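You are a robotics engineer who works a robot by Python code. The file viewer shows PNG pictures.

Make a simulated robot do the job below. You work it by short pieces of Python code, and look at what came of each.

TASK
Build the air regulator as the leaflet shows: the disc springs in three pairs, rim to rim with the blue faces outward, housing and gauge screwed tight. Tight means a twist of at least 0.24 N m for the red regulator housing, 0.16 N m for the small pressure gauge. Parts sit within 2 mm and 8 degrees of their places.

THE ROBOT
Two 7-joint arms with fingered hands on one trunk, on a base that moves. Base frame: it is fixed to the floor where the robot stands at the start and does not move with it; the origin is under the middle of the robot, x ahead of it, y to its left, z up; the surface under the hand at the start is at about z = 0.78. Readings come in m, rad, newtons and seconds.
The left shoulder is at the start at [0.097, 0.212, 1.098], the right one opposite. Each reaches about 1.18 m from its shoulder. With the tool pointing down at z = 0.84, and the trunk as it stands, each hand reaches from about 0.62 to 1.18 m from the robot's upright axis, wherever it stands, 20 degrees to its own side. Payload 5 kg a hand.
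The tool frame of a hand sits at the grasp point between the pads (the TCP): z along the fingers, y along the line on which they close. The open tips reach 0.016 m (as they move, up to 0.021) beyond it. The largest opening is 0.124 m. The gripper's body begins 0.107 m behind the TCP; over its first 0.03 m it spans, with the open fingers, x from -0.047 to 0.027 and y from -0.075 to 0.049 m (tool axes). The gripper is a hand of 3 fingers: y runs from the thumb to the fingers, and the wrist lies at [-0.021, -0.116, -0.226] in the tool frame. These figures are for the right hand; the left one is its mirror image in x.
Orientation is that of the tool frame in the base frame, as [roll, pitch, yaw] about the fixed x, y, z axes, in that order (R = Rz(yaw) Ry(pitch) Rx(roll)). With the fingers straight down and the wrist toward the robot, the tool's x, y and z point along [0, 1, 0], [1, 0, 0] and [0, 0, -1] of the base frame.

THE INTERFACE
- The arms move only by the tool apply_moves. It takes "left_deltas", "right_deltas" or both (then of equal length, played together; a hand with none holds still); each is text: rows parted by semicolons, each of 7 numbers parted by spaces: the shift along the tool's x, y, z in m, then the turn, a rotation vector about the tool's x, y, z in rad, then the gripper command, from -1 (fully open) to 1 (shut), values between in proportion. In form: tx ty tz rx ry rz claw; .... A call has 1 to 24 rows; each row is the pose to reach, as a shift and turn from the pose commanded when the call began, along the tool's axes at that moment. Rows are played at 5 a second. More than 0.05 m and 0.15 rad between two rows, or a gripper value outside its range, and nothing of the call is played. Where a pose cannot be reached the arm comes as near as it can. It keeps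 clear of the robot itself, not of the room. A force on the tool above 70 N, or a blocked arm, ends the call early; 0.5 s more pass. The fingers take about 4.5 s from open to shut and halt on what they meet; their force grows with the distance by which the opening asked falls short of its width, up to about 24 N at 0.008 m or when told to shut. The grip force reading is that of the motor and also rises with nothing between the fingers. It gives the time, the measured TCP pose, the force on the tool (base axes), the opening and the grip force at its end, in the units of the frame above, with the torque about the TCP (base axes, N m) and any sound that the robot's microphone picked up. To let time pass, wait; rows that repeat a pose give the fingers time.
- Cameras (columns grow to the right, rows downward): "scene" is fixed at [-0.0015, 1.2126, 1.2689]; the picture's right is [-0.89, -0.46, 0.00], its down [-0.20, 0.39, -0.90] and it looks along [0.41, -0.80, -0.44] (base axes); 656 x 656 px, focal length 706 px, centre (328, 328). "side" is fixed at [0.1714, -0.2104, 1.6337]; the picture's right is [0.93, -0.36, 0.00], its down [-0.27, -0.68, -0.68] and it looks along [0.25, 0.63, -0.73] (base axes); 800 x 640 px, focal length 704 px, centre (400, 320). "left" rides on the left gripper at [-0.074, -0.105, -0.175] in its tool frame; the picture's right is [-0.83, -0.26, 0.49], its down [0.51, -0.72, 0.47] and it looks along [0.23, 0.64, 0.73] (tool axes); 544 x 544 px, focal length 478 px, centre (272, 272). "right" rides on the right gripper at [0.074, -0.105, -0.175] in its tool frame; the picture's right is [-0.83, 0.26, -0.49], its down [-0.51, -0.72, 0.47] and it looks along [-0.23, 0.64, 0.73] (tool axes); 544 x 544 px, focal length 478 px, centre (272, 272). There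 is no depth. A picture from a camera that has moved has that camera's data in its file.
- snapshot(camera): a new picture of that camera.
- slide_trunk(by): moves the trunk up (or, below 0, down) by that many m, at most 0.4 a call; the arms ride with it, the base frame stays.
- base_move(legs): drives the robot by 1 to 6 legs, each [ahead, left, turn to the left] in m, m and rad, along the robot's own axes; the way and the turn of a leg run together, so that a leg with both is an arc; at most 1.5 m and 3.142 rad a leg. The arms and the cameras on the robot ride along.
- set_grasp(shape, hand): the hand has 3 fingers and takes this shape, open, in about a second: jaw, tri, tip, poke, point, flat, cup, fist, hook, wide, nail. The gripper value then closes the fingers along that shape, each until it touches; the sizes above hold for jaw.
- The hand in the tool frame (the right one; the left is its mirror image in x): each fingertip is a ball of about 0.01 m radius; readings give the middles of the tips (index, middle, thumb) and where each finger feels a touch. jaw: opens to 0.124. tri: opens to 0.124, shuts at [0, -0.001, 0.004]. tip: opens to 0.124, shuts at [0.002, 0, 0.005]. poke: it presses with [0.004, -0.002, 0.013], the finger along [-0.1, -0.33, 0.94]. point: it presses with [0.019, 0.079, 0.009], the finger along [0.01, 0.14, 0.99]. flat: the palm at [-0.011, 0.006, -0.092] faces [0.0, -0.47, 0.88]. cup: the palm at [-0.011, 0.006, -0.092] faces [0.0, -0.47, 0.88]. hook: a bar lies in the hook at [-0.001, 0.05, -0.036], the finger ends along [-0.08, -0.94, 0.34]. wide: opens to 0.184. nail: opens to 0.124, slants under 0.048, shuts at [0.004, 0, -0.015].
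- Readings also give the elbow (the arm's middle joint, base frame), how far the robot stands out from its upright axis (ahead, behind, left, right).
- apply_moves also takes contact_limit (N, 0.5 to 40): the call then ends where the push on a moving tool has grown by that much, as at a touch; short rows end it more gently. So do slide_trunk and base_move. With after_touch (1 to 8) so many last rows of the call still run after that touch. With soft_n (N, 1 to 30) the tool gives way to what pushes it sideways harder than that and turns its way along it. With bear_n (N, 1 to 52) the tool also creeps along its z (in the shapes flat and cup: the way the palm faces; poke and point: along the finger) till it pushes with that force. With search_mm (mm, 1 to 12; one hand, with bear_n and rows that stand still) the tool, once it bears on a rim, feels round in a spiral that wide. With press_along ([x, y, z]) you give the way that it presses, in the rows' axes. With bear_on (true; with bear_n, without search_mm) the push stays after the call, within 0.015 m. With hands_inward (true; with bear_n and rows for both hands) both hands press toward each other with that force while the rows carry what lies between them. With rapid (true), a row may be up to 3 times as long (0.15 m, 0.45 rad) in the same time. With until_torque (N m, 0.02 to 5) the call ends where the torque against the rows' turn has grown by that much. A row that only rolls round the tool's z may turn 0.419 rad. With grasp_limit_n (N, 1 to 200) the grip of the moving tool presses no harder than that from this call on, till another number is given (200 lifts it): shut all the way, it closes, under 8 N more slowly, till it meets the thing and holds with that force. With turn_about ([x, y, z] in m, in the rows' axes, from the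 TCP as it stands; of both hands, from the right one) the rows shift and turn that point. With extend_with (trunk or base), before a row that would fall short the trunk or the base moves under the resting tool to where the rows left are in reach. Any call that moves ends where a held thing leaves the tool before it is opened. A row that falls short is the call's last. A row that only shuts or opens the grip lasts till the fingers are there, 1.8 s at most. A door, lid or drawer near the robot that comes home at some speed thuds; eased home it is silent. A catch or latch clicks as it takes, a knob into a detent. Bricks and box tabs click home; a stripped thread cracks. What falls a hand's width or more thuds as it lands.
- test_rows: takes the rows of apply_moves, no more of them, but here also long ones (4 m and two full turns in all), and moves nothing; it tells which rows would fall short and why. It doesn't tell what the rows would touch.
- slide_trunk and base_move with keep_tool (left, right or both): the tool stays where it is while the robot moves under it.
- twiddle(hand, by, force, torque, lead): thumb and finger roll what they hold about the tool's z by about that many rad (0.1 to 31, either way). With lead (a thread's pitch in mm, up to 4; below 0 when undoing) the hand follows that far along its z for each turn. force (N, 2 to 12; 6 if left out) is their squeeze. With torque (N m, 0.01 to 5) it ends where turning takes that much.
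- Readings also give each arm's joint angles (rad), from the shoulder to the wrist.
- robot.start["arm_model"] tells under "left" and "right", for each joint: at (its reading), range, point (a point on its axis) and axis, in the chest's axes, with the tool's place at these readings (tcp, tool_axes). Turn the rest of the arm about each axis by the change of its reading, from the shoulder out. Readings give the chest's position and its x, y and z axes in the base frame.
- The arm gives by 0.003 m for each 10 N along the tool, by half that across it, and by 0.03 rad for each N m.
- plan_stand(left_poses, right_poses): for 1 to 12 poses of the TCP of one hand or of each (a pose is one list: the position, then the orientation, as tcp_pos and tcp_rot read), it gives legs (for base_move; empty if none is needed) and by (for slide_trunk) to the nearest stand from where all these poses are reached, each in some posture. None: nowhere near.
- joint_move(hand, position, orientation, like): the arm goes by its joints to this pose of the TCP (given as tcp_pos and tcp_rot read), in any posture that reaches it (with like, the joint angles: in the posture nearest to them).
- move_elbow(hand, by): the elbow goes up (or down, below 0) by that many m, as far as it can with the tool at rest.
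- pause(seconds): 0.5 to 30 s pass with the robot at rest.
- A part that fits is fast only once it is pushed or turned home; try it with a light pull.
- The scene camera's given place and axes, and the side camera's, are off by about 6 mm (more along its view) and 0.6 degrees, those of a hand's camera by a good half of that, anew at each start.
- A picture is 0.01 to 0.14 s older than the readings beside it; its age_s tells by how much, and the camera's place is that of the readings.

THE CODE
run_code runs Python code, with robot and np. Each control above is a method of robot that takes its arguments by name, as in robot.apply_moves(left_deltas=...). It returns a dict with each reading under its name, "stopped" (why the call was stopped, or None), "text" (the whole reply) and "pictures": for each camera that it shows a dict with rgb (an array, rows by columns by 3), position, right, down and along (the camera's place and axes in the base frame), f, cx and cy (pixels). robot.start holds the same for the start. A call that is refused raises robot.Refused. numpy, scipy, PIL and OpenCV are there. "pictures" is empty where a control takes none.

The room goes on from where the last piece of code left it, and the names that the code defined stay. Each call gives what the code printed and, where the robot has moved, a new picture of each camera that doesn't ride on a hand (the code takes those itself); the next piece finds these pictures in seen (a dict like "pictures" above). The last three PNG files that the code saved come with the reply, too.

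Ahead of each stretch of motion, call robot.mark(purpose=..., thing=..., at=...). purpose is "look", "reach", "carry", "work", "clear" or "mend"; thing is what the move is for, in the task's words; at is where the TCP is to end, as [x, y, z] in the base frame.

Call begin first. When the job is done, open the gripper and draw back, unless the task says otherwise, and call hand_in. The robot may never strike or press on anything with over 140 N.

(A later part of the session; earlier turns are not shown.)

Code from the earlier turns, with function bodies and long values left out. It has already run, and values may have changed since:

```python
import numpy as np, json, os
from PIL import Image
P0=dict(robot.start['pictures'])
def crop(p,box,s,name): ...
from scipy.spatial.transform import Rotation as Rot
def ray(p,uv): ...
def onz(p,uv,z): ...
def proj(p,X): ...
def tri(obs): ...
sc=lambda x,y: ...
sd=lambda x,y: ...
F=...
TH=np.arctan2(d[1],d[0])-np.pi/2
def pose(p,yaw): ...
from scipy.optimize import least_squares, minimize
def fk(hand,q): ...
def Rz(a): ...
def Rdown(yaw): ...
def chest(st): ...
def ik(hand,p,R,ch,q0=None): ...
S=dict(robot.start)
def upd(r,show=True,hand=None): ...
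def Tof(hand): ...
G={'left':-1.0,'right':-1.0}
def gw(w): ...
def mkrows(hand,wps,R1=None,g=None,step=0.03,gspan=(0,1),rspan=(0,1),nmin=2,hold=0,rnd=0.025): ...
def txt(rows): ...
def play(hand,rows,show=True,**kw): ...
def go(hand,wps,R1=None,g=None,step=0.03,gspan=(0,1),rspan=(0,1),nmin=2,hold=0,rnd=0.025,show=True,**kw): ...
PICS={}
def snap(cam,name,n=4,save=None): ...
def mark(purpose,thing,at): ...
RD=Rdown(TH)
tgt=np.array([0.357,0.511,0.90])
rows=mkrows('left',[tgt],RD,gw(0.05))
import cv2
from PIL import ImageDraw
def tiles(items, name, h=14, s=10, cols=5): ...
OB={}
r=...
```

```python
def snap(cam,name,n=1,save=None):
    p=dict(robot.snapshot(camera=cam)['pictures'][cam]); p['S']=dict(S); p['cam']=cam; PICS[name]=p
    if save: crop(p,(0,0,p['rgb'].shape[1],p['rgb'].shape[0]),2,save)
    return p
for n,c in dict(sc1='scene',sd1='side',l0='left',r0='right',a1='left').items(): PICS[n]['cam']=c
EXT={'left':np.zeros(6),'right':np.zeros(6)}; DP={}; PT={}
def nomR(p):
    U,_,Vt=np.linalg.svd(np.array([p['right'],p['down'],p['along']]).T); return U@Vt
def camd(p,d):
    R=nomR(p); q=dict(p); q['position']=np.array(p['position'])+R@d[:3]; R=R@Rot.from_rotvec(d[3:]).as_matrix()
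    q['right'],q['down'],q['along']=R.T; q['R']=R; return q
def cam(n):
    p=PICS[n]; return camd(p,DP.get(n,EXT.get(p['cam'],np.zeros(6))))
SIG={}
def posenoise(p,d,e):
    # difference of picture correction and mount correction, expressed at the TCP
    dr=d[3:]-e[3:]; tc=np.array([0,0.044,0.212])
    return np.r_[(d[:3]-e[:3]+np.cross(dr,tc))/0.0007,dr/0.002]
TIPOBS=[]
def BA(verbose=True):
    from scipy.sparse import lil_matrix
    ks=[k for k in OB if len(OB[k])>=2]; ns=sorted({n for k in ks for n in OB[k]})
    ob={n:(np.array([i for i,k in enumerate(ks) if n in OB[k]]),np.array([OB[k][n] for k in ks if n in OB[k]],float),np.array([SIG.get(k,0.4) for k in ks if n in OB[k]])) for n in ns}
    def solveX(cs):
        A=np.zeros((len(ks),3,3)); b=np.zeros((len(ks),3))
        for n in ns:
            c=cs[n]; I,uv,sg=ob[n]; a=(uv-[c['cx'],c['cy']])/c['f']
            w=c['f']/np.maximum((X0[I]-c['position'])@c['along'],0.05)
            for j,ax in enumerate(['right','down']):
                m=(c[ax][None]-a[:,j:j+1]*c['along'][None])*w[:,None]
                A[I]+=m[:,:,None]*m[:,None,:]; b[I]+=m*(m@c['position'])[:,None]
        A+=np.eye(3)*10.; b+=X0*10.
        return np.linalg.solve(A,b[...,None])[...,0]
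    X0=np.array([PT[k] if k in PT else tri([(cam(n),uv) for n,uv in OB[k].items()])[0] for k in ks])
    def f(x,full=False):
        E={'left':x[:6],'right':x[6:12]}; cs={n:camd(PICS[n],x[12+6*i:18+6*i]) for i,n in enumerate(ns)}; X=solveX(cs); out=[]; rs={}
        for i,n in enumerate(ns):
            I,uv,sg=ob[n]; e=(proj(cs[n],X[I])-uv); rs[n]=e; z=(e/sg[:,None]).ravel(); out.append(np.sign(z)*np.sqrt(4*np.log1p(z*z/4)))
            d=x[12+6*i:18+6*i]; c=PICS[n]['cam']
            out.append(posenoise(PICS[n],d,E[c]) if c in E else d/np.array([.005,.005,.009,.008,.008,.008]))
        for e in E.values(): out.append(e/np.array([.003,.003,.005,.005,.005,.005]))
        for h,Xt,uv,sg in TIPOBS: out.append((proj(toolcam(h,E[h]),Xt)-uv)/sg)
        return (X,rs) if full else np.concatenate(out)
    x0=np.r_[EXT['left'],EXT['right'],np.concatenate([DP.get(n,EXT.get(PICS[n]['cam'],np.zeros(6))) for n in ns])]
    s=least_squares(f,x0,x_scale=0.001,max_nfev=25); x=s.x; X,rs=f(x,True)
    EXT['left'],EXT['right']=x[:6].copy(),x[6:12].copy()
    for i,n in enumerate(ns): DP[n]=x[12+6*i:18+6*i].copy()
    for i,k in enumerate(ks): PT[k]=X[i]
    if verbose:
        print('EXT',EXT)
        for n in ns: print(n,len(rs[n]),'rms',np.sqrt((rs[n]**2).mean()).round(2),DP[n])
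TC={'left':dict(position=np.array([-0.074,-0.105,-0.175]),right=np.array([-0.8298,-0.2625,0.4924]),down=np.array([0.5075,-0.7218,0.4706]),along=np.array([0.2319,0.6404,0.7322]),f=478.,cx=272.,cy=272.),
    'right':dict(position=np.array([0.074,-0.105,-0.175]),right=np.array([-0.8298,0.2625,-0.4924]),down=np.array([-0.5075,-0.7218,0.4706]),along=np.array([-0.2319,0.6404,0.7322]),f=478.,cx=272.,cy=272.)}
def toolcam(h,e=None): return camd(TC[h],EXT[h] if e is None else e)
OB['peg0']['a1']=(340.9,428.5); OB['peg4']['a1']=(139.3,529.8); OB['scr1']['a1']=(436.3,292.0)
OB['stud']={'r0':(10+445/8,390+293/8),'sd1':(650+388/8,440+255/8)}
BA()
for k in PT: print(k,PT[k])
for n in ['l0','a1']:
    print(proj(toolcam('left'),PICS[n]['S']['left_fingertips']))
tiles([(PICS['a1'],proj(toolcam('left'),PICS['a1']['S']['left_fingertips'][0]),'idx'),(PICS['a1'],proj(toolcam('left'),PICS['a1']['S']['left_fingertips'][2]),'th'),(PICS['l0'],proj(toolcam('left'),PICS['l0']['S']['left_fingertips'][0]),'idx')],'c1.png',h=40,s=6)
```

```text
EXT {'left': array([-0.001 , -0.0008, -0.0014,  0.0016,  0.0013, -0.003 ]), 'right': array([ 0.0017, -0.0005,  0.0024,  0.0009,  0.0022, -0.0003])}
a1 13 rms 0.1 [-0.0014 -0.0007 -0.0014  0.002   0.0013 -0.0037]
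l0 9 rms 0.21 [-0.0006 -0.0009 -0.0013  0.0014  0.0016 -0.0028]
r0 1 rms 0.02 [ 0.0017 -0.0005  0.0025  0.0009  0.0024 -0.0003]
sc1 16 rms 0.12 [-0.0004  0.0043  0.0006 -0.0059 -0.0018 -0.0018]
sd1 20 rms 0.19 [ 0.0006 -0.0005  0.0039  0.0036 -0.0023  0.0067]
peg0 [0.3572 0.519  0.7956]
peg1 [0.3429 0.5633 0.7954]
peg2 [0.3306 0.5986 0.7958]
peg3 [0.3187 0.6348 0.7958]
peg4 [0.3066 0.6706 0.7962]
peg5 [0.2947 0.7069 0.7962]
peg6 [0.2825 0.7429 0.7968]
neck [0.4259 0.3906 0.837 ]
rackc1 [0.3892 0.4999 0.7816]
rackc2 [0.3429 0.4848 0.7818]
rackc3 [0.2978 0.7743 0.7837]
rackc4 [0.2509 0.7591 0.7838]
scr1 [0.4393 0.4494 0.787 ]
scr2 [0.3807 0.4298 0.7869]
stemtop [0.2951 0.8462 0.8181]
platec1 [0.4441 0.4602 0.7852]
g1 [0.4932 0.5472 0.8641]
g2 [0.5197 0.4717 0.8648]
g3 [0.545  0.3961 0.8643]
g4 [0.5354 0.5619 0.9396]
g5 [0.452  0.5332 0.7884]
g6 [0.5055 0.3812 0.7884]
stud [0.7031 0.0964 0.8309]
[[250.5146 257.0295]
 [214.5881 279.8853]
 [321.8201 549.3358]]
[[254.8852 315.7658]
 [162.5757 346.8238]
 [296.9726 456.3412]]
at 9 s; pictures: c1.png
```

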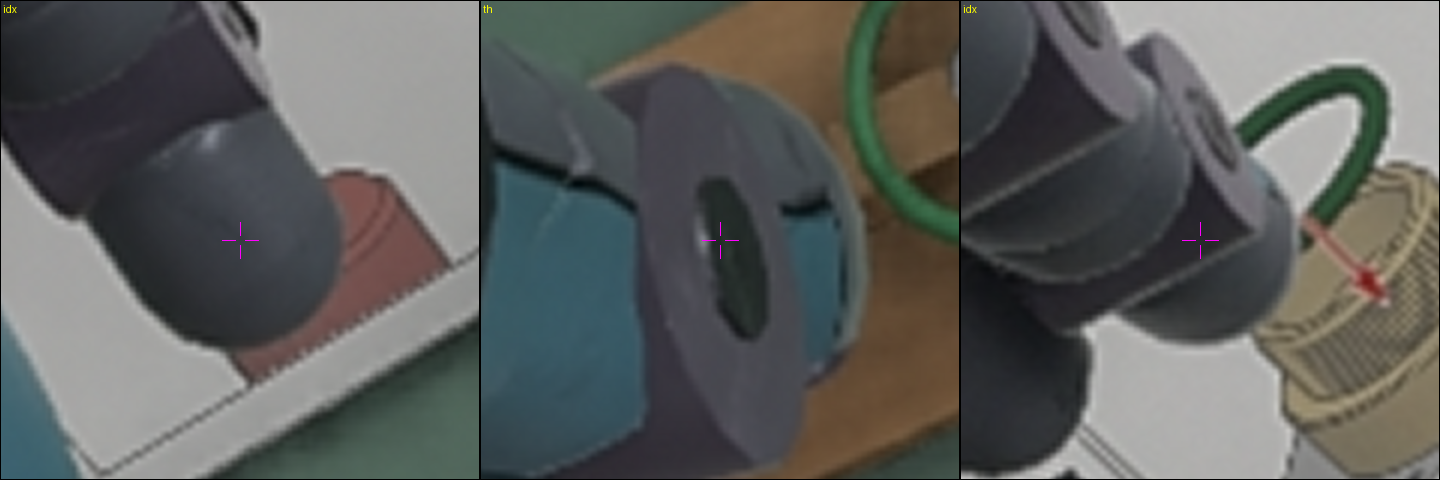

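```python
import inspect
LEVEL=[['rackc1','rackc2','rackc3','rackc4'],['peg1','peg2','peg3','peg4','peg5','peg6'],['scr1','scr2','scr3','scr4'],['g5','g6'],['g1','g3']]
def BA(verbose=True,only=None):
    ks=[k for k in OB if len(OB[k])>=2]; ns=sorted({n for k in ks for n in OB[k]}); ki={k:i for i,k in enumerate(ks)}
    ob={n:(np.array([i for i,k in enumerate(ks) if n in OB[k]]),np.array([OB[k][n] for k in ks if n in OB[k]],float),np.array([SIG.get(k,0.4) for k in ks if n in OB[k]])) for n in ns}
    X0=np.array([PT[k] if k in PT else tri([(cam(n),uv) for n,uv in OB[k].items()])[0] for k in ks])
    lv=[np.array([ki[k] for k in g if k in ki]) for g in LEVEL]
    def solveX(cs):
        A=np.zeros((len(ks),3,3)); b=np.zeros((len(ks),3))
        for n in ns:
            c=cs[n]; I,uv,sg=ob[n]; a=(uv-[c['cx'],c['cy']])/c['f']
            w=c['f']/np.maximum((X0[I]-c['position'])@c['along'],0.05)
            for j,ax in enumerate(['right','down']):
                m=(c[ax][None]-a[:,j:j+1]*c['along'][None])*w[:,None]
                A[I]+=m[:,:,None]*m[:,None,:]; b[I]+=m*(m@c['position'])[:,None]
        A+=np.eye(3)*100.; b+=X0*100.
        return np.linalg.solve(A,b[...,None])[...,0]
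    def f(x,full=False):
        E={'left':x[:6],'right':x[6:12]}; cs={n:camd(PICS[n],x[12+6*i:18+6*i]) for i,n in enumerate(ns)}; X=solveX(cs); out=[]; rs={}
        for i,n in enumerate(ns):
            I,uv,sg=ob[n]; e=(proj(cs[n],X[I])-uv); rs[n]=e; z=(e/sg[:,None]).ravel(); out.append(np.sign(z)*np.sqrt(4*np.log1p(z*z/4)))
            d=x[12+6*i:18+6*i]; c=PICS[n]['cam']
            out.append(posenoise(PICS[n],d,E[c]) if c in E else d/np.array([.005,.005,.009,.008,.008,.008]))
        for e in E.values(): out.append(e/np.array([.003,.003,.005,.005,.005,.005]))
        for h,Xt,uv,sg in TIPOBS: out.append((proj(toolcam(h,E[h]),Xt)-uv)/sg)
        for I in lv: out.append((X[I,2]-X[I,2].mean())/0.0004)
        return (X,rs) if full else np.concatenate(out)
    x0=np.r_[EXT['left'],EXT['right'],np.concatenate([DP.get(n,EXT.get(PICS[n]['cam'],np.zeros(6))) for n in ns])]
    s=least_squares(f,x0,x_scale=0.001,max_nfev=15); x=s.x; X,rs=f(x,True)
    EXT['left'],EXT['right']=x[:6].copy(),x[6:12].copy()
    for i,n in enumerate(ns): DP[n]=x[12+6*i:18+6*i].copy()
    for i,k in enumerate(ks): PT[k]=X[i]
    if verbose:
        print('EXT',EXT)
        for n in ns: print(n,len(rs[n]),'med',np.median(np.abs(rs[n])).round(2),'rms',np.sqrt((rs[n]**2).mean()).round(2),DP[n])
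TIPOBS[:]=[('left',np.array(PICS['a1']['S']['left_fingertips'][0]),np.array([254.2,316.3]),1.0),('left',np.array(PICS['l0']['S']['left_fingertips'][0]),np.array([250.8,258.1]),1.0)]
OB['scr3']={'sc1':sc(551,220),'sd1':(420,420.7)}
BA(); print({k:PT[k] for k in ['peg0','peg6','rackc1','rackc4','neck','scr1','scr3']})
ring=PT['peg0'].copy()
yv=RD[:,1]; xv=RD[:,0]
t=np.array([ring[0],ring[1],0.835])+yv*0.001+xv*0.0005
r=go('left',[t],RD,gw(0.042),step=0.02)
p=snap('left','a2',save='c1.png')
```

```text
EXT {'left': array([-0.0006, -0.0012, -0.0029,  0.002 ,  0.0005, -0.0047]), 'right': array([ 0.0015, -0.0005,  0.0022,  0.0008,  0.002 , -0.0003])}
a1 13 med 0.06 rms 0.11 [-0.0011 -0.0011 -0.0031  0.0027  0.0004 -0.0054]
l0 9 med 0.12 rms 0.21 [-0.0002 -0.0014 -0.0028  0.0016  0.0008 -0.0047]
r0 1 med 0.01 rms 0.02 [ 0.0016 -0.0005  0.0023  0.0008  0.0021 -0.0003]
sc1 17 med 0.06 rms 0.13 [-0.0009  0.0063 -0.0031 -0.0012 -0.0003 -0.0032]
sd1 21 med 0.09 rms 0.19 [-0.0003 -0.0019  0.0048  0.0029 -0.0017  0.0044]
{'peg0': array([0.3567, 0.5178, 0.7975]), 'peg6': array([0.2821, 0.7423, 0.7972]), 'rackc1': array([0.3887, 0.4987, 0.7837]), 'rackc4': array([0.2504, 0.7585, 0.784 ]), 'neck': array([0.4253, 0.3895, 0.8398]), 'scr1': array([0.4387, 0.4484, 0.7894]), 'scr3': array([0.4121, 0.3315, 0.7893])}
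clock: 11.0
left_tcp_pos: [0.3555, 0.5185, 0.8351]
left_tcp_rot: [-3.137, 0.002, 1.895]
left_ft_force: [-0.6, 0.2, -0.4]
left_moment: [0.0, 0.01, 0.03]
left_gripper_width: 0.0412
left_gripper_force: 0.0
left_shape: tip
left_fingertips: [[-0.0022, 0.0314, 0.0058], [0.0129, -0.0037, -0.0562], [0.0006, -0.0318, 0.0036]]
left_joint angles: [-0.241, 1.862, 0.665, 2.047, 1.115, -0.833, 0.937]
left_elbow: [-0.1713, 0.6131, 1.1809]
left joints allow a turn about the tool's z of: [3.665, -2.269]
at 11 s; pictures: scene, side, c1.png
```

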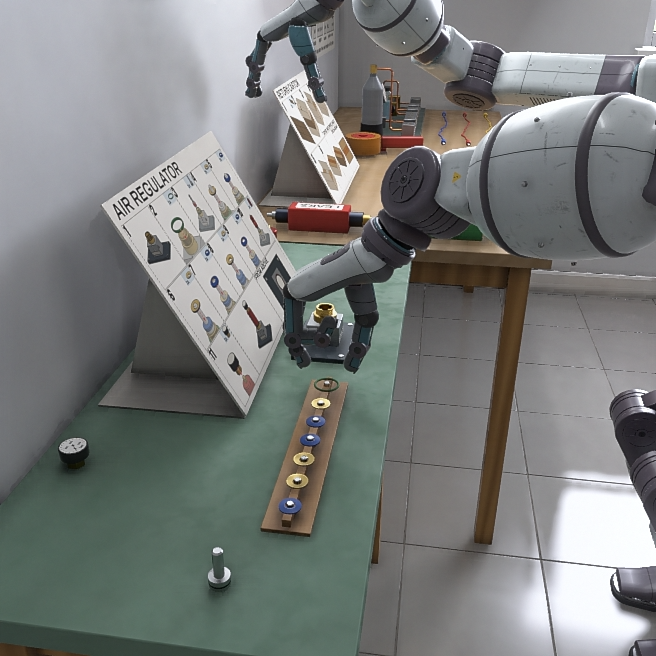

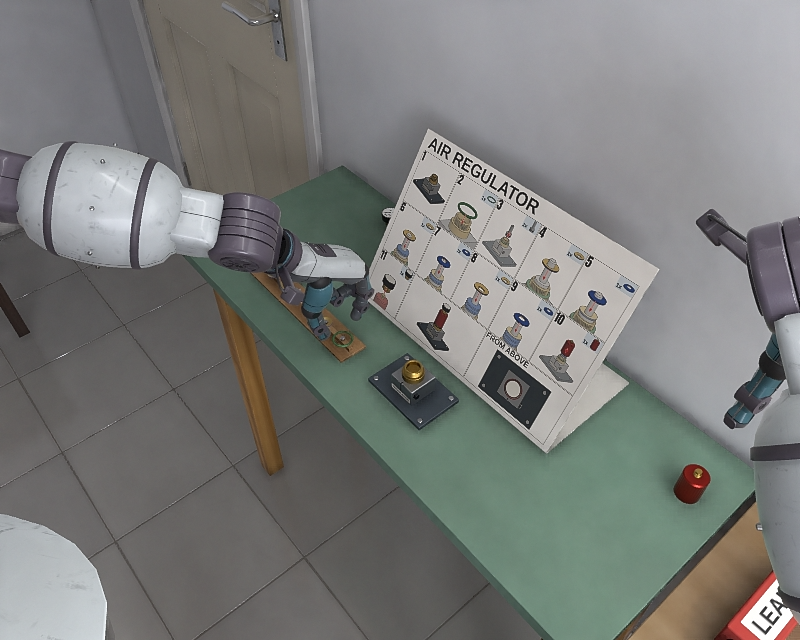

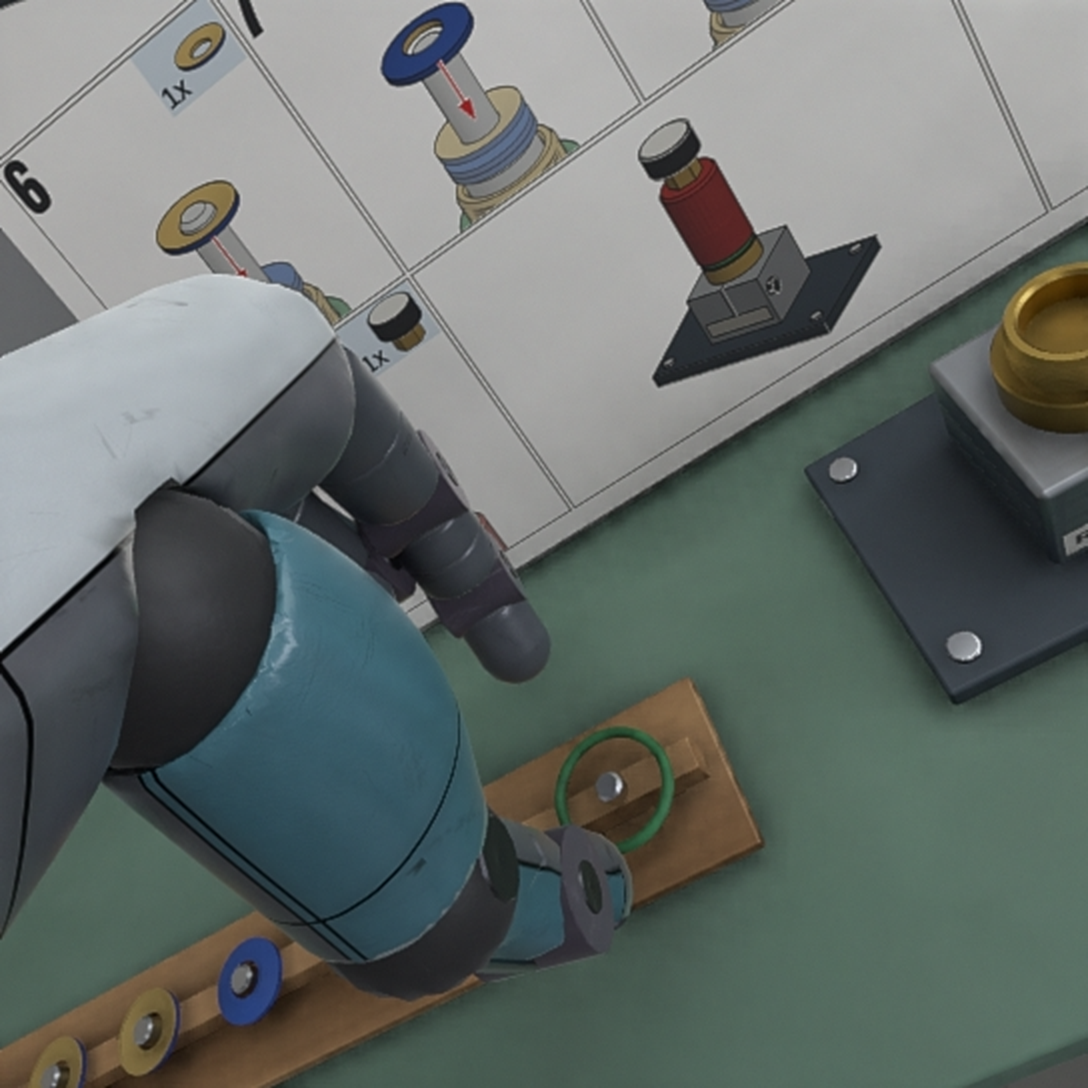

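```python
from scipy.ndimage import map_coordinates, gaussian_filter
def gray(n):
    p=PICS[n]
    if 'g' not in p: p['g']=p['rgb'].astype(np.float32).mean(2)
    return p['g']
def samp(im,uv,order=1): return map_coordinates(im,[uv[...,1]-0.5,uv[...,0]-0.5],order=order,mode='nearest')
HM={}
m=np.zeros((544,544),np.uint8); cv2.fillPoly(m,[np.array([(0,170),(105,130),(150,138),(225,212),(285,320),(290,385),(328,430),(345,544),(215,544),(160,495),(45,400),(0,480)],np.int32)],1); HM['left']=m; HM['right']=m[:,::-1].copy()
def free(n,uv):
    p=PICS[n]; H,W=p['rgb'].shape[:2]
    if uv[...,0].min()<1 or uv[...,1].min()<1 or uv[...,0].max()>W-1 or uv[...,1].max()>H-1: return False
    return not (p['cam'] in HM and samp(HM[p['cam']],uv,0).any())
def leafplane():
    X=np.array([PT[k] for k in PT if k[0] in 'gL' and k!='gauge']); c=X.mean(0); n=np.linalg.svd(X-c)[2][2]; return c,n*np.sign(n[2])
def onplane(p,uv,c,n):
    o,d=ray(p,uv); return o+d*((c-o)@n)/(d@n)
NRM={}
def match(k,ref,n,srch=14,hs=11,res=0.0006,thr=0.85):
    X=PT[k]; nr=NRM[k]; cr=cam(ref); cn=cam(n); Xr=onplane(cr,OB[k][ref],X,nr)
    a=np.cross(nr,[0.3,1,0.1]); a/=np.linalg.norm(a); b=np.cross(nr,a)
    def grid(h): 
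        t=np.arange(-h,h+1)*res; return Xr+t[None,:,None]*a+t[:,None,None]*b
    if (X-cn['position'])@cn['along']<0.05: return None
    ur=proj(cr,grid(hs))
    if not free(ref,ur) or not free(n,proj(cn,grid(hs))): return None
    T=gaussian_filter(samp(gray(ref),ur),0.8); I=gaussian_filter(samp(gray(n),proj(cn,grid(hs+srch))),0.8)
    c=cv2.matchTemplate(I,T,cv2.TM_CCOEFF_NORMED); j,i=np.unravel_index(c.argmax(),c.shape)
    if c[j,i]<thr or min(i,j)==0 or max(i,j)==2*srch: return None
    g=np.array([c[j,i+1]-c[j,i-1],c[j+1,i]-c[j-1,i]])/2; hxy=(c[j+1,i+1]+c[j-1,i-1]-c[j+1,i-1]-c[j-1,i+1])/4
    H=np.array([[c[j,i+1]+c[j,i-1]-2*c[j,i],hxy],[hxy,c[j+1,i]+c[j-1,i]-2*c[j,i]]]); ev=np.linalg.eigvalsh(-H)
    if ev[0]<0.15*ev[1] or ev[0]<=0: return None
    d=-np.linalg.solve(H,g)
    if abs(d).max()>1: return None
    return proj(cn,Xr+(i-srch+d[0])*res*a+(j-srch+d[1])*res*b)
def seed(n,N=40):
    c,nr=leafplane(); g=gray(n); pts=cv2.goodFeaturesToTrack(gaussian_filter(g,1),200,0.03,18,mask=1-HM[PICS[n]['cam']],blockSize=9)[:,0]+0.5; cnt=0
    for uv in pts:
        X=onplane(cam(n),uv,c,nr); v=X@xv
        if not(0.795<X[2]<1.03 and 0.05<v<0.435): continue
        if any(np.linalg.norm(PT[k]-X)<0.012 for k in NRM): continue
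        k=f'L{len(OB)}'; OB[k]={n:tuple(uv)}; PT[k]=X; NRM[k]=nr; SIG[k]=0.2; cnt+=1
        if cnt>=N: break
def pnp(n,obs):
    p=PICS[n]; X=np.array([PT[k] for k in obs]); uv=np.array(list(obs.values())); e=EXT[p['cam']]
    def f(d):
        z=((proj(camd(p,d),X)-uv)/0.25).ravel(); return np.r_[np.sign(z)*np.sqrt(2*(np.sqrt(1+z*z)-1)),posenoise(p,d,e)*0.7]
    DP[n]=least_squares(f,DP.get(n,e),x_scale=0.001).x
    return np.median(np.abs(proj(cam(n),X)-uv))
def track(n,add=True):
    for srch in (14,4):
        obs={}
        for k in NRM:
            refs=[r for r in OB[k] if r!=n and PICS[r]['cam'] in HM]
            refs.sort(key=lambda r:-ray(cam(r),OB[k][r])[1]@((PT[k]-cam(n)['position'])/np.linalg.norm(PT[k]-cam(n)['position'])))
            for r in refs[:2]:
                uv=match(k,r,n,srch)
                if uv is not None: obs[k]=uv; break
        if len(obs)<3: print('track',n,'few',len(obs)); break
        e=pnp(n,obs)
    else: print('track',n,len(obs),round(e,2),DP[n]-EXT[PICS[n]['cam']])
    if add:
        for k,uv in obs.items():
            if n not in OB[k]: OB[k][n]=tuple(uv)
def toolpose(n):
    c=cam(n); t=toolcam(PICS[n]['cam']); R=c['R']@t['R'].T; return c['position']-R@t['position'],R
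c_,n_=leafplane()
for k in ['g1','g2','g3','g4','g5','g6']: NRM[k]=n_
for k in ['scr1','scr2','rackc1','rackc2','platec1']: NRM[k]=np.array([0,0,1.])
seed('a1'); track('a2'); seed('a2'); track('l0'); track('a1')
OB['peg3']['a2']=(121,489.5); OB['peg4']['a2']=(71.5,515)
BA(); print({k:PT[k] for k in ['peg0','peg6','rackc1','rackc4','neck','scr1','scr3']})
def circ(c,r,a,R=None):
    v=np.stack([np.cos(a),np.sin(a),0*a],-1)*r
    return np.array(c)+(v if R is None else v@R.T)
def edges(n,c,r,a,chan,sign,w=0.0015,R=None,thr=0.3):
    # radial search for the strongest step of chan (sign: +1 rising outward)
    im=gaussian_filter(chan(PICS[n]['rgb'].astype(float)),0.6); cn=cam(n); t=np.linspace(-w,w,41); out=[]; st=[]
    for ai in a:
        uv=proj(cn,np.array([circ(c,r+ti,np.array(ai),R) for ti in t]))
        if uv.min()<1 or uv[:,0].max()>im.shape[1]-1 or uv[:,1].max()>im.shape[0]-1: continue
        px=np.linalg.norm(uv[1]-uv[0]); g=gaussian_filter(np.gradient(samp(im,uv)),0.5/px,mode='nearest')/px; g=g*sign if sign else abs(g); i=g.argmax()
        if 0<i<40: out.append(uv[i]); st.append(g[i])
    out=np.array(out); st=np.array(st); return out[st>thr*np.percentile(st,80)]
def cres(n,uv,c,r,R=None):
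    cn=cam(n); d=cn['along']+np.outer((uv[:,0]-cn['cx'])/cn['f'],cn['right'])+np.outer((uv[:,1]-cn['cy'])/cn['f'],cn['down']); nr=np.array([0,0,1.]) if R is None else R[:,2]
    X=cn['position']+d*(((c-cn['position'])@nr)/(d@nr))[:,None]; return np.linalg.norm(X-c,axis=1)-r
def over(n,name,center,h=50,s=8,circles=(),pts=(),X=()):
    cn=cam(n); c=proj(cn,center) if len(center)==3 else np.array(center,float); W=int(2*h*s)
    im=Image.fromarray(PICS[n]['rgb']).transform((W,W),Image.AFFINE,(1/s,0,c[0]-h,0,1/s,c[1]-h),Image.BICUBIC); d=ImageDraw.Draw(im); T=lambda uv:(np.array(uv)-c+h)*s
    for ci in circles:
        for q in T(proj(cn,circ(ci[0],ci[1],np.linspace(0,2*np.pi,48,endpoint=False),ci[2] if len(ci)>2 else None))): d.ellipse([q[0]-1,q[1]-1,q[0]+1,q[1]+1],fill=(255,0,255))
    for q in pts: q=T(q); d.ellipse([q[0]-1,q[1]-1,q[0]+1,q[1]+1],fill=(0,255,255))
    for x in X: q=T(proj(cn,x)); d.line([q[0]-6,q[1],q[0]+6,q[1]],fill=(255,0,0)); d.line([q[0],q[1]-6,q[0],q[1]+6],fill=(255,0,0))
    d.text((3,3),f'{n} o=({c[0]-h:.2f},{c[1]-h:.2f}) s={s}',fill=(255,255,0))
    if name: im.save(name)
    return im
def hcat(ims,name):
    o=Image.new('RGB',(sum(i.width for i in ims),max(i.height for i in ims))); x=0
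    for i in ims: o.paste(i,(x,0)); x+=i.width
    o.save(name)
green=lambda im:im[...,1]-im[...,0]
A=np.linspace(0,2*np.pi,60,endpoint=False)
rc=PT['peg0']-[0,0,0.004]; ro,ri=0.0155,0.013
for it in range(2):
    E={n:(edges(n,rc,ro,A,green,-1),edges(n,rc,ri,A,green,1)) for n in ['a1','a2','l0','sd1']}
    s=least_squares(lambda x:np.concatenate([np.r_[cres(n,e[0],x[:3],x[3]),cres(n,e[1],x[:3],x[4])]/(0.0001 if n[0]=='a' else 0.0003) for n,e in E.items()]),np.r_[rc,ro,ri],loss='soft_l1',x_scale=0.001)
    rc,ro,ri=s.x[:3],s.x[3],s.x[4]
print(rc,ro,ri,toolpose('a2'),toolpose('a1')[0])
hcat([over(n,None,rc,45,7,[(rc,ro),(rc,ri)],np.r_[E[n][0],E[n][1]]) for n in ['a1','a2']],'c1.png')
```

```text
track a2 24 0.07 [-0.0012  0.0004  0.0005 -0.0007  0.0012  0.0006]
track l0 35 0.06 [ 0.0002  0.0012  0.0004  0.0017  0.0005 -0.0008]
track a1 37 0.04 [-0.0007  0.0001 -0.0002  0.0009  0.0005 -0.0007]
EXT {'left': array([-0.0007, -0.0009, -0.0032,  0.0032,  0.0011, -0.0054]), 'right': array([ 0.0018, -0.0006,  0.0026,  0.0009,  0.0023, -0.0003])}
a1 40 med 0.03 rms 0.09 [-0.0007 -0.0011 -0.0036  0.0039  0.0006 -0.0059]
a2 27 med 0.03 rms 0.12 [-0.0012 -0.0007 -0.0029  0.0034  0.0012 -0.0048]
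l0 36 med 0.03 rms 0.17 [-0.0004 -0.001  -0.003   0.0027  0.0016 -0.0063]
r0 1 med 0.02 rms 0.02 [ 0.0018 -0.0006  0.0027  0.001   0.0025 -0.0004]
sc1 17 med 0.06 rms 0.14 [-0.0007  0.0065 -0.0029 -0.0008 -0.0003 -0.0032]
sd1 21 med 0.09 rms 0.19 [-0.0001 -0.0011  0.0043  0.0033 -0.0016  0.0037]
{'peg0': array([0.3569, 0.5172, 0.7975]), 'peg6': array([0.2822, 0.7418, 0.7971]), 'rackc1': array([0.3887, 0.4983, 0.7835]), 'rackc4': array([0.2505, 0.758 , 0.7839]), 'neck': array([0.4255, 0.3889, 0.8398]), 'scr1': array([0.4388, 0.4478, 0.7894]), 'scr3': array([0.4123, 0.3309, 0.7894])}
[0.3571 0.517  0.7951] 0.016659302243309533 0.013721444058408645 (array([0.3556, 0.5183, 0.8342]), array([[-0.3179,  0.9481, -0.001 ],
       [ 0.9481,  0.3179, -0.0027],
       [-0.0022, -0.0018, -1.    ]])) [0.3568 0.5117 0.8993]
at 11 s; pictures: c1.png
```

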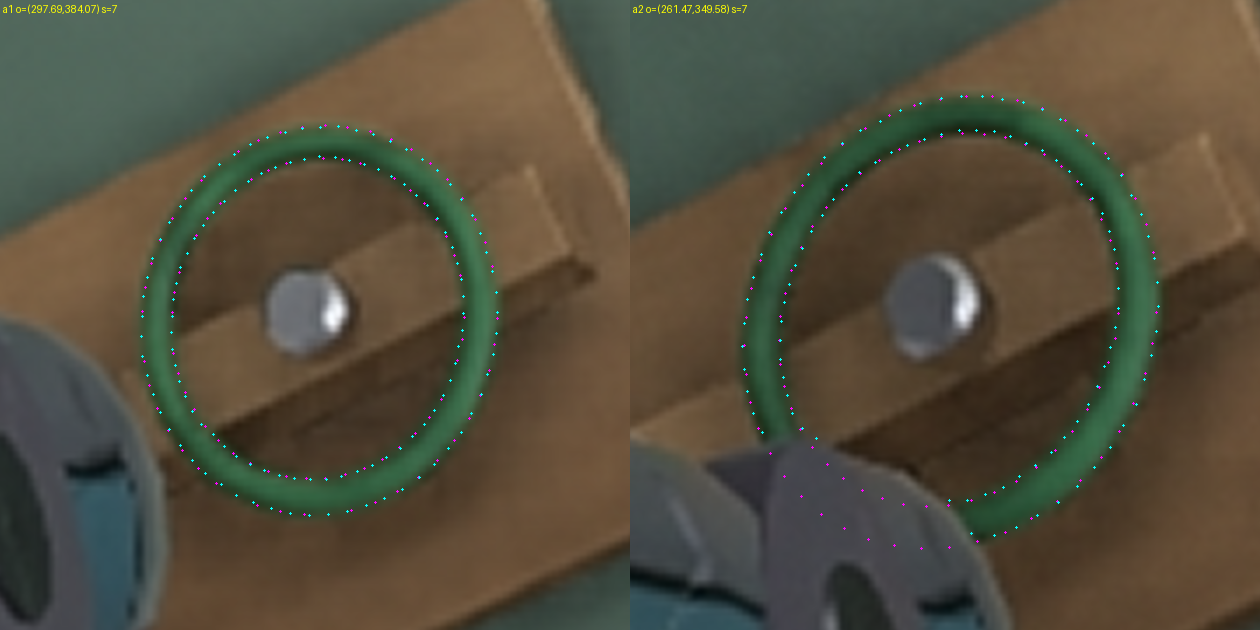

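```python
def meas(hand): return np.array(S[hand+'_tcp_pos']),Rot.from_euler('xyz',S[hand+'_tcp_rot']).as_matrix()
POSE={'left':toolpose('a2'),'right':meas('right')}
def Tof(hand): return POSE[hand]
def play(hand,rows,show=True,**kw):
    r=robot.apply_moves(**{hand+'_deltas':txt(rows)},**kw); G[hand]=float(rows[-1][6]); upd(r,show,hand)
    p0,R0=POSE[hand]; l=np.array(rows[-1],float); pp=p0+R0@l[:3]; Rp=R0@Rot.from_rotvec(l[3:6]).as_matrix(); pm,Rm=meas(hand)
    if r['stopped'] or any(k in kw for k in('bear_n','soft_n','turn_about')) or np.linalg.norm(pm-pp)>0.004: POSE[hand]=(pm,Rm)
    else:
        w=0.3 if np.linalg.norm(l[:3])>0.06 else 0.1
        POSE[hand]=(pp+w*(pm-pp),Rp@Rot.from_rotvec(w*Rot.from_matrix(Rp.T@Rm).as_rotvec()).as_matrix())
    if show: print('pred',pp,'stopped',r['stopped'])
    return r
def look(hand,name,save=None,add=True):
    snap(hand,name,save=save); track(name,add)
    if name in DP: POSE[hand]=toolpose(name)
    print('pose',POSE[hand][0],Rot.from_matrix(RD.T@POSE[hand][1]).as_rotvec())
def mid(hand):
    t=np.array(S[hand+'_fingertips']); return (t[0]+t[2])/2
RINGC=rc.copy()
t=rc-RD@np.array([-0.0008,-0.0003,0.0047])
mark('reach','O-ring',t)
r=go('left',[t+[0,0,0.015],t],RD,None,step=0.012,contact_limit=4)
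if not r['stopped']:
    r=play('left',[[0,0,0,0,0,0,1]],grasp_limit_n=4)
look('left','a3',save='c1.png')
over('a3','c2.png',rc,70,6,[(rc,ro),(rc,ri)])
```

```text
clock: 12.8
left_tcp_pos: [0.3573, 0.5185, 0.8014]
left_tcp_rot: [-3.139, -0.006, 1.891]
left_ft_force: [-0.2, 0.6, -0.5]
left_moment: [0.0, 0.01, -0.04]
left_gripper_width: 0.0413
left_gripper_force: 0.1
left_shape: tip
left_fingertips: [[-0.0022, 0.0314, 0.0058], [0.0129, -0.0037, -0.0562], [0.0006, -0.0318, 0.0036]]
left_joint angles: [-0.3, 1.881, 0.644, 2.039, 1.037, -0.78, 1.0]
left_elbow: [-0.1616, 0.614, 1.1768]
left joints allow a turn about the tool's z of: [3.665, -2.269]
pred [0.3572 0.5179 0.7998] stopped None
clock: 14.1
left_tcp_pos: [0.3572, 0.5185, 0.8016]
left_tcp_rot: [-3.139, -0.004, 1.891]
left_ft_force: [-0.1, -0.6, -0.1]
left_mean force: [0.11, -0.03, -0.09]
left_moment: [0.01, 0.0, 0.01]
left_gripper_width: 0.0299
left_gripper_force: 4.0
left_shape: tip
left_fingertips: [[-0.0022, 0.026, 0.0041], [0.0125, -0.0032, -0.0627], [0.0001, -0.0247, 0.005]]
left_touch: [[-0.0003, 0.0182, 0.0064], -, [-0.0021, -0.0151, 0.0037]]
left_joint angles: [-0.3, 1.881, 0.646, 2.039, 1.037, -0.78, 1.0]
left_elbow: [-0.1591, 0.614, 1.1785]
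left joints allow a turn about the tool's z of: [3.665, -2.269]
pred [0.3572 0.5179 0.7999] stopped None
track a3 20 0.05 [-0.0001 -0.0009 -0.0002 -0.0007  0.0017  0.0008]
pose [0.3566 0.5179 0.8005] [0.0003 0.003  0.0011]
at 14 s; pictures: scene, side, c1.png, c2.png
```

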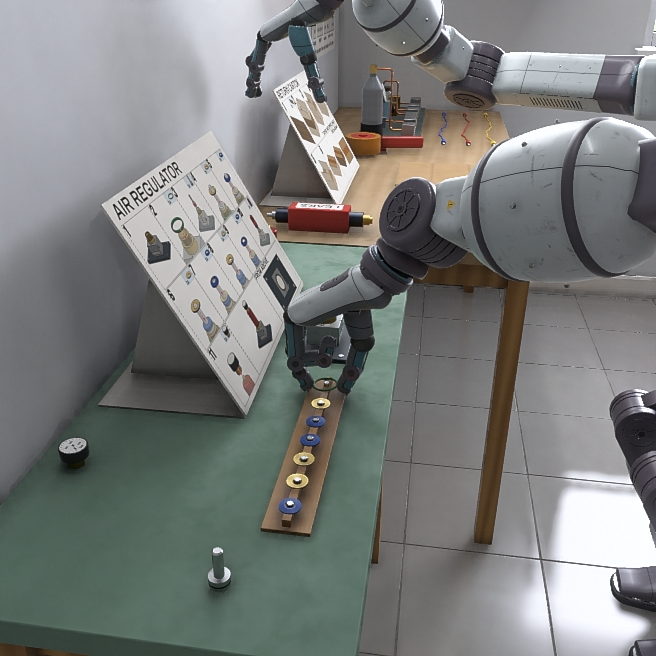

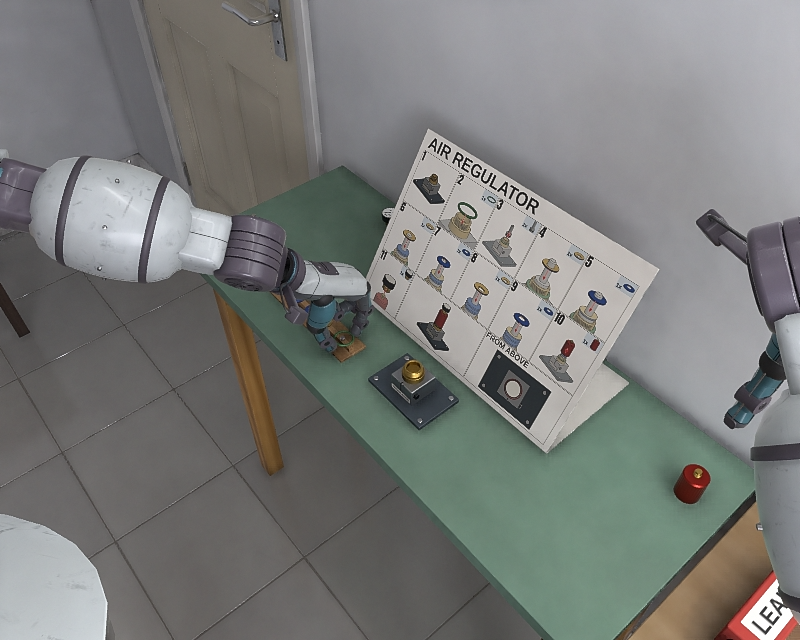

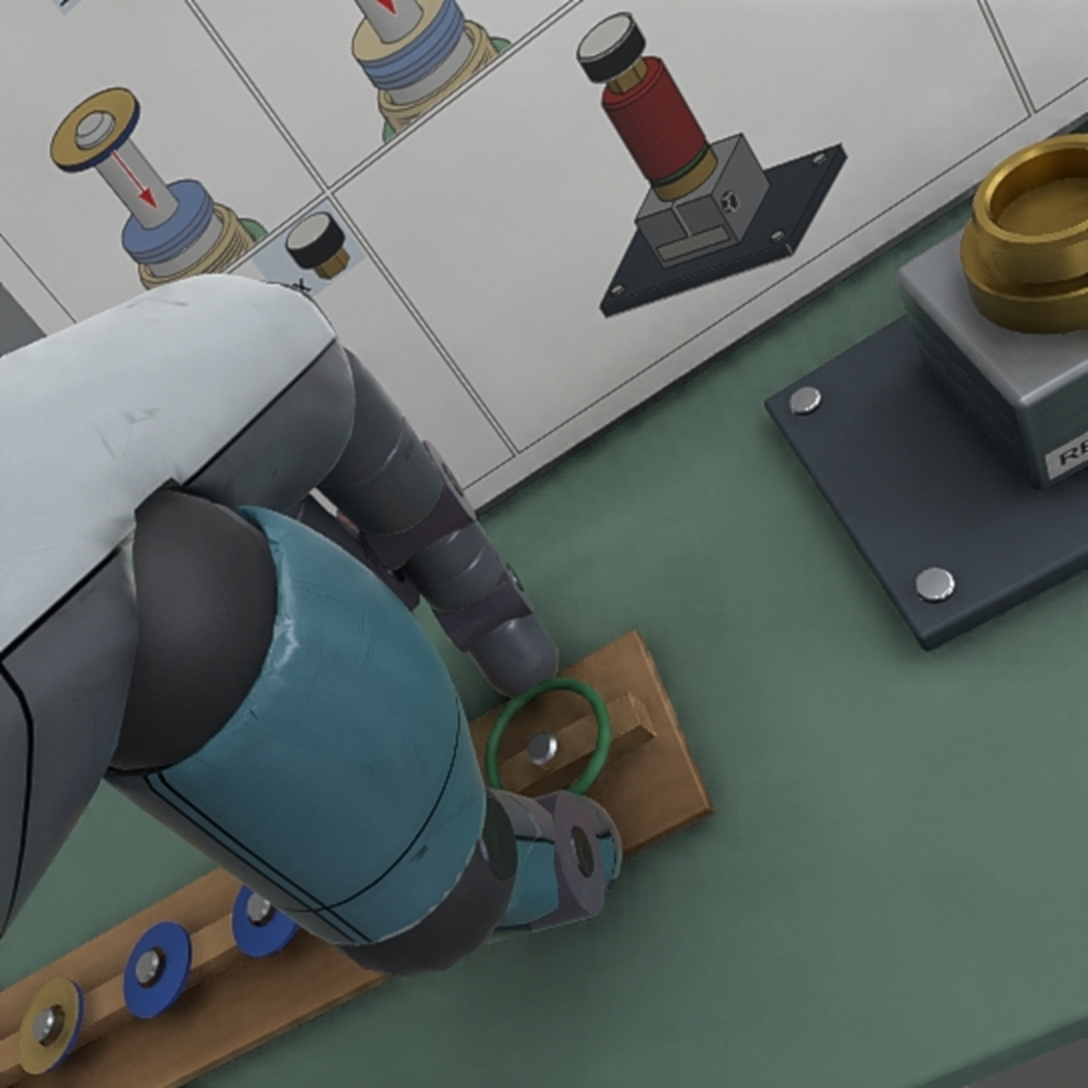

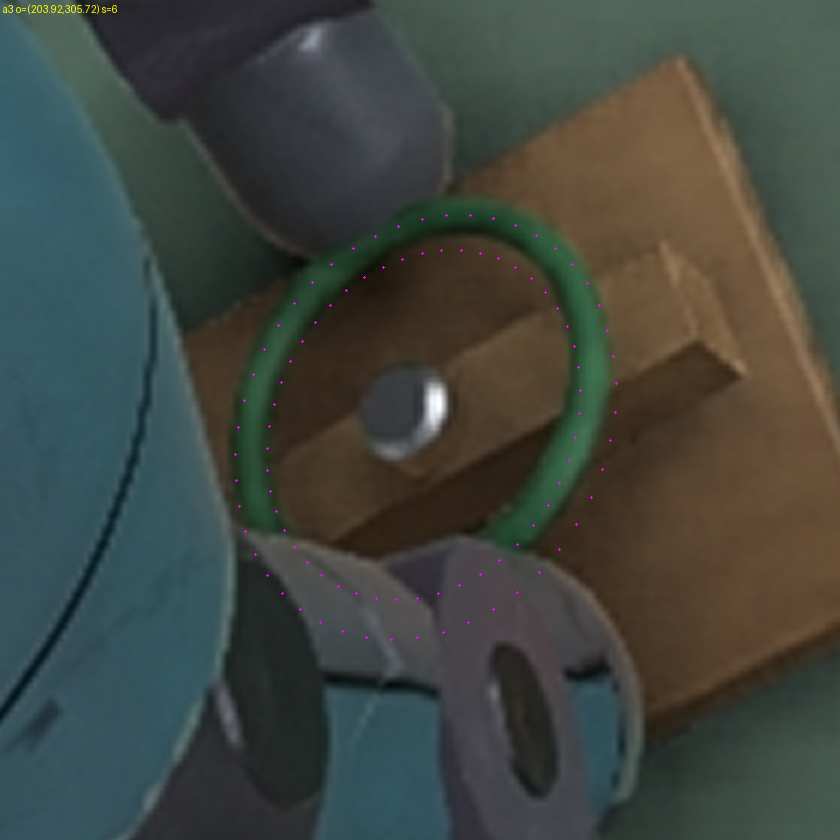

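```python
def tiltR(t): return Rot.from_rotvec([t[0],t[1],0]).as_matrix()
def rayd(n,uv):
    cn=cam(n); d=cn['along']+np.outer((uv[:,0]-cn['cx'])/cn['f'],cn['right'])+np.outer((uv[:,1]-cn['cy'])/cn['f'],cn['down']); return cn['position'],d/np.linalg.norm(d,axis=1)[:,None]
def ringline(n,c,R,r=0.0152,w=0.004):
    im=gaussian_filter(green(PICS[n]['rgb'].astype(float)),0.6); cn=cam(n); t=np.linspace(-w,w,61); out=[]
    for ai in A:
        uv=proj(cn,np.array([circ(c,r+ti,np.array(ai),R) for ti in t])); v=samp(im,uv)
        if v.max()<32: continue
        i=v.argmax(); lo=hi=i; th=max(0.62*v.max(),26)
        while lo>0 and v[lo]>th: lo-=1
        while hi<60 and v[hi]>th: hi+=1
        if lo>0 and hi<60: out.append((uv[lo]+uv[hi])/2)
    return np.array(out)
def fitring(n,c,t=(0,0),r=0.0152):
    x=np.r_[c,t]
    for it in range(3):
        e=ringline(n,x[:3],tiltR(x[3:]),r)
        x=least_squares(lambda x:np.r_[cres(n,e,x[:3],r,tiltR(x[3:]))/0.0001,(x[:3]-c)/0.002],x,loss='soft_l1',x_scale=[.001]*3+[.05]*2).x
    return x,e
print(fitring('a2',rc)[0],fitring('a1',rc)[0])
x,e=fitring('a3',rc); p,R=toolpose('a3'); print(x,R.T@(x[:3]-p),np.degrees(RD.T@np.r_[x[3:],0]))
NK=PT['neck'].copy()
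hcat([over('a3',None,rc,45,7,[(x[:3],0.0152,tiltR(x[3:]))],e)],'c1.png')
hcat([over(n,None,NK-[0,0,0.006],55,4.5,[(NK,0.0125),(NK-[0,0,0.02],0.016)]) for n in ['a1','a2','a3']],'c2.png')
hcat([over(n,None,NK-[0,0,0.006],22,14,[(NK,0.0125),(NK-[0,0,0.02],0.016)]) for n in ['sc1','sd1']],'c3.png')
```

```text
[ 0.3572  0.517   0.795   0.0001 -0.0052] [ 0.3573  0.5174  0.7942  0.0048 -0.0066]
[ 0.3584  0.5166  0.7966 -0.0354  0.0635] [-0.0018  0.0014  0.0039] [ 4.0931 -0.7796 -0.    ]
at 14 s; pictures: c1.png, c2.png, c3.png
```

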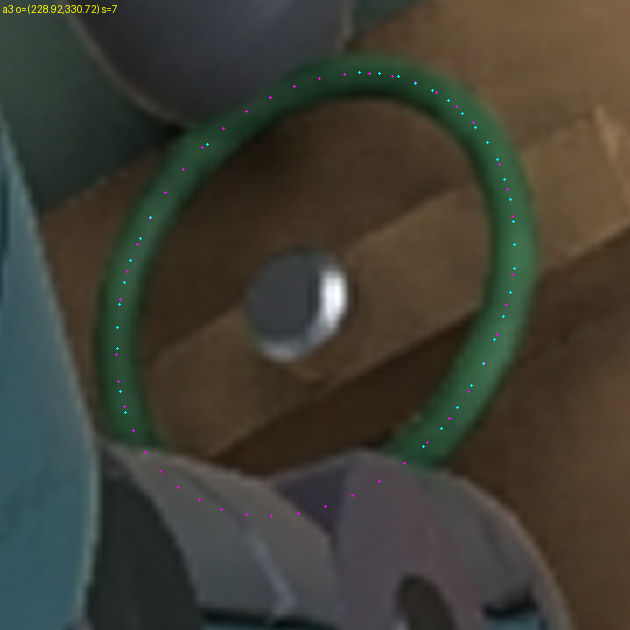

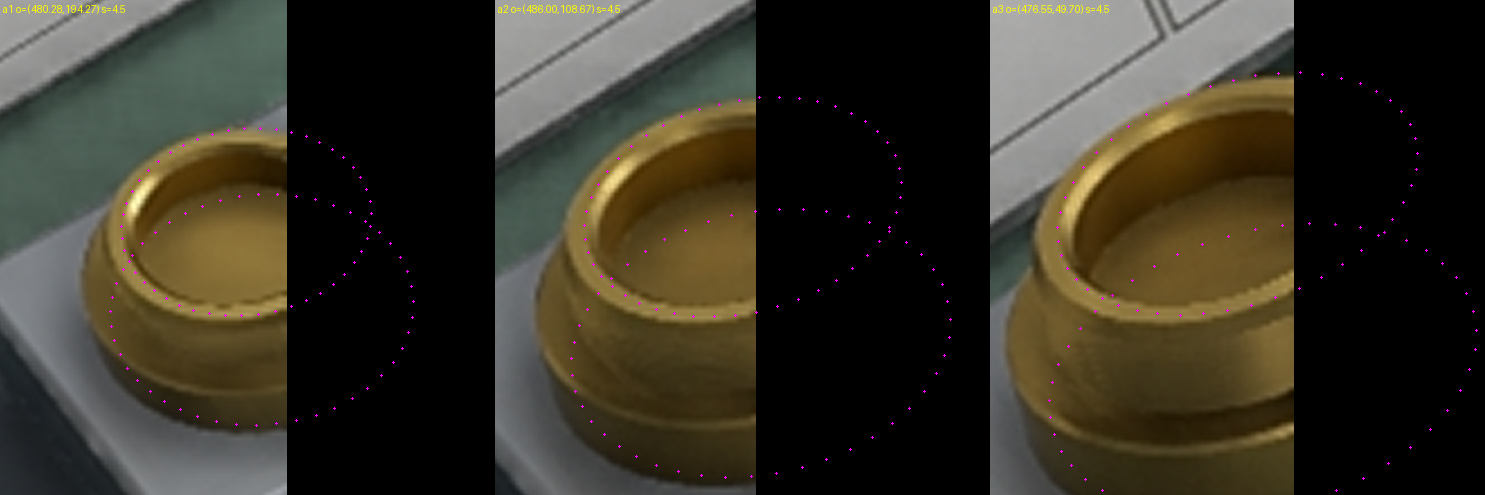

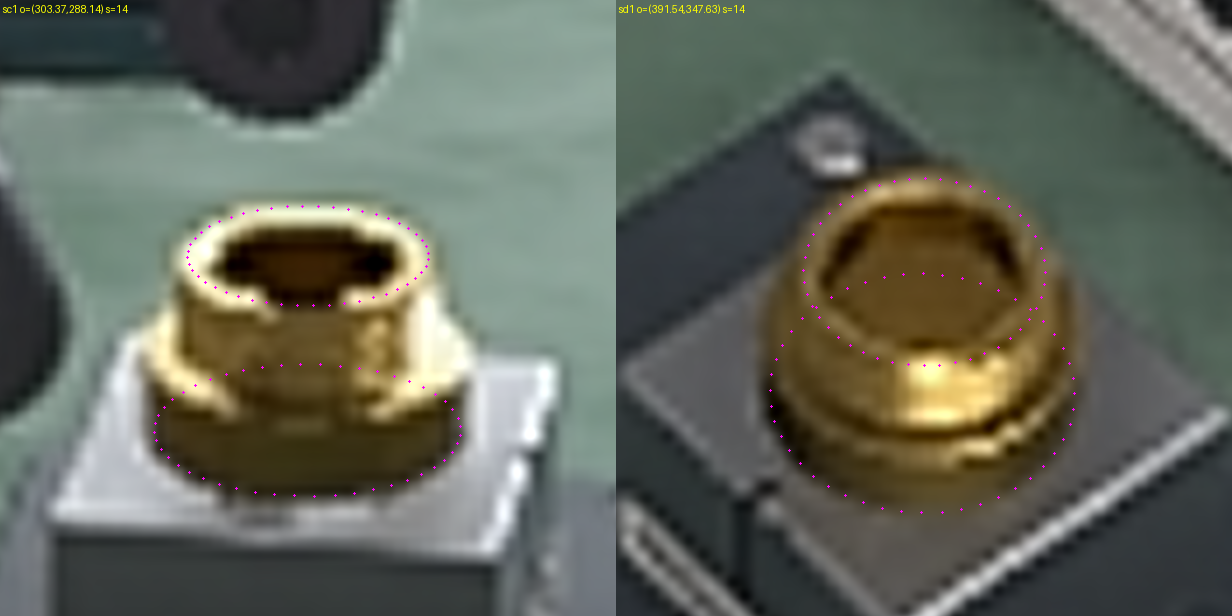

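```python
held=R.T@(x[:3]-p); Rt=tiltR(x[3:]).T@R
NK=NK+[0,0.0007,0]
t=NK+[0,0,0.009]-Rt@held
mark('carry','O-ring',t-[0,0,0.018])
p0=POSE['left'][0]
r=go('left',[p0+[0,0,0.05],t+[0,0,0.025],t],Rt,None,step=0.025,rspan=(0.2,0.9))
look('left','a4',save='c1.png')
p,R=toolpose('a4'); x,e=fitring('a4',p+R@held); print(x,R.T@(x[:3]-p))
over('a4','c2.png',NK,60,8,[(x[:3],0.0152,tiltR(x[3:])),(NK,0.013)],e)
```

```text
clock: 17.1
left_tcp_pos: [0.4243, 0.3911, 0.853]
left_tcp_rot: [3.075, -0.018, 1.892]
left_ft_force: [0.7, 0.3, -0.9]
left_moment: [0.04, 0.02, -0.01]
left_gripper_width: 0.0288
left_gripper_force: 4.1
left_shape: tip
left_fingertips: [[-0.0022, 0.026, 0.0041], [0.0135, -0.0034, -0.0649], [0.0001, -0.0247, 0.005]]
left_touch: [[-0.0005, 0.018, 0.0062], -, [-0.0008, -0.0151, 0.0039]]
left_joint angles: [-0.356, 2.135, 0.782, 2.133, 0.927, -0.911, 1.374]
left_elbow: [-0.052, 0.5875, 1.2307]
left joints allow a turn about the tool's z of: [0.524, -1.92]
pred [0.4233 0.3907 0.8527] stopped None
track a4 5 0.07 [-0.      0.0007 -0.0004  0.0001  0.0008 -0.0025]
pose [0.4231 0.3914 0.8525] [-0.069   0.0162 -0.0011]
[ 0.4245  0.3896  0.8493 -0.0095 -0.0019] [-0.0022  0.0005  0.0032]
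at 17 s; pictures: scene, side, c1.png, c2.png
```

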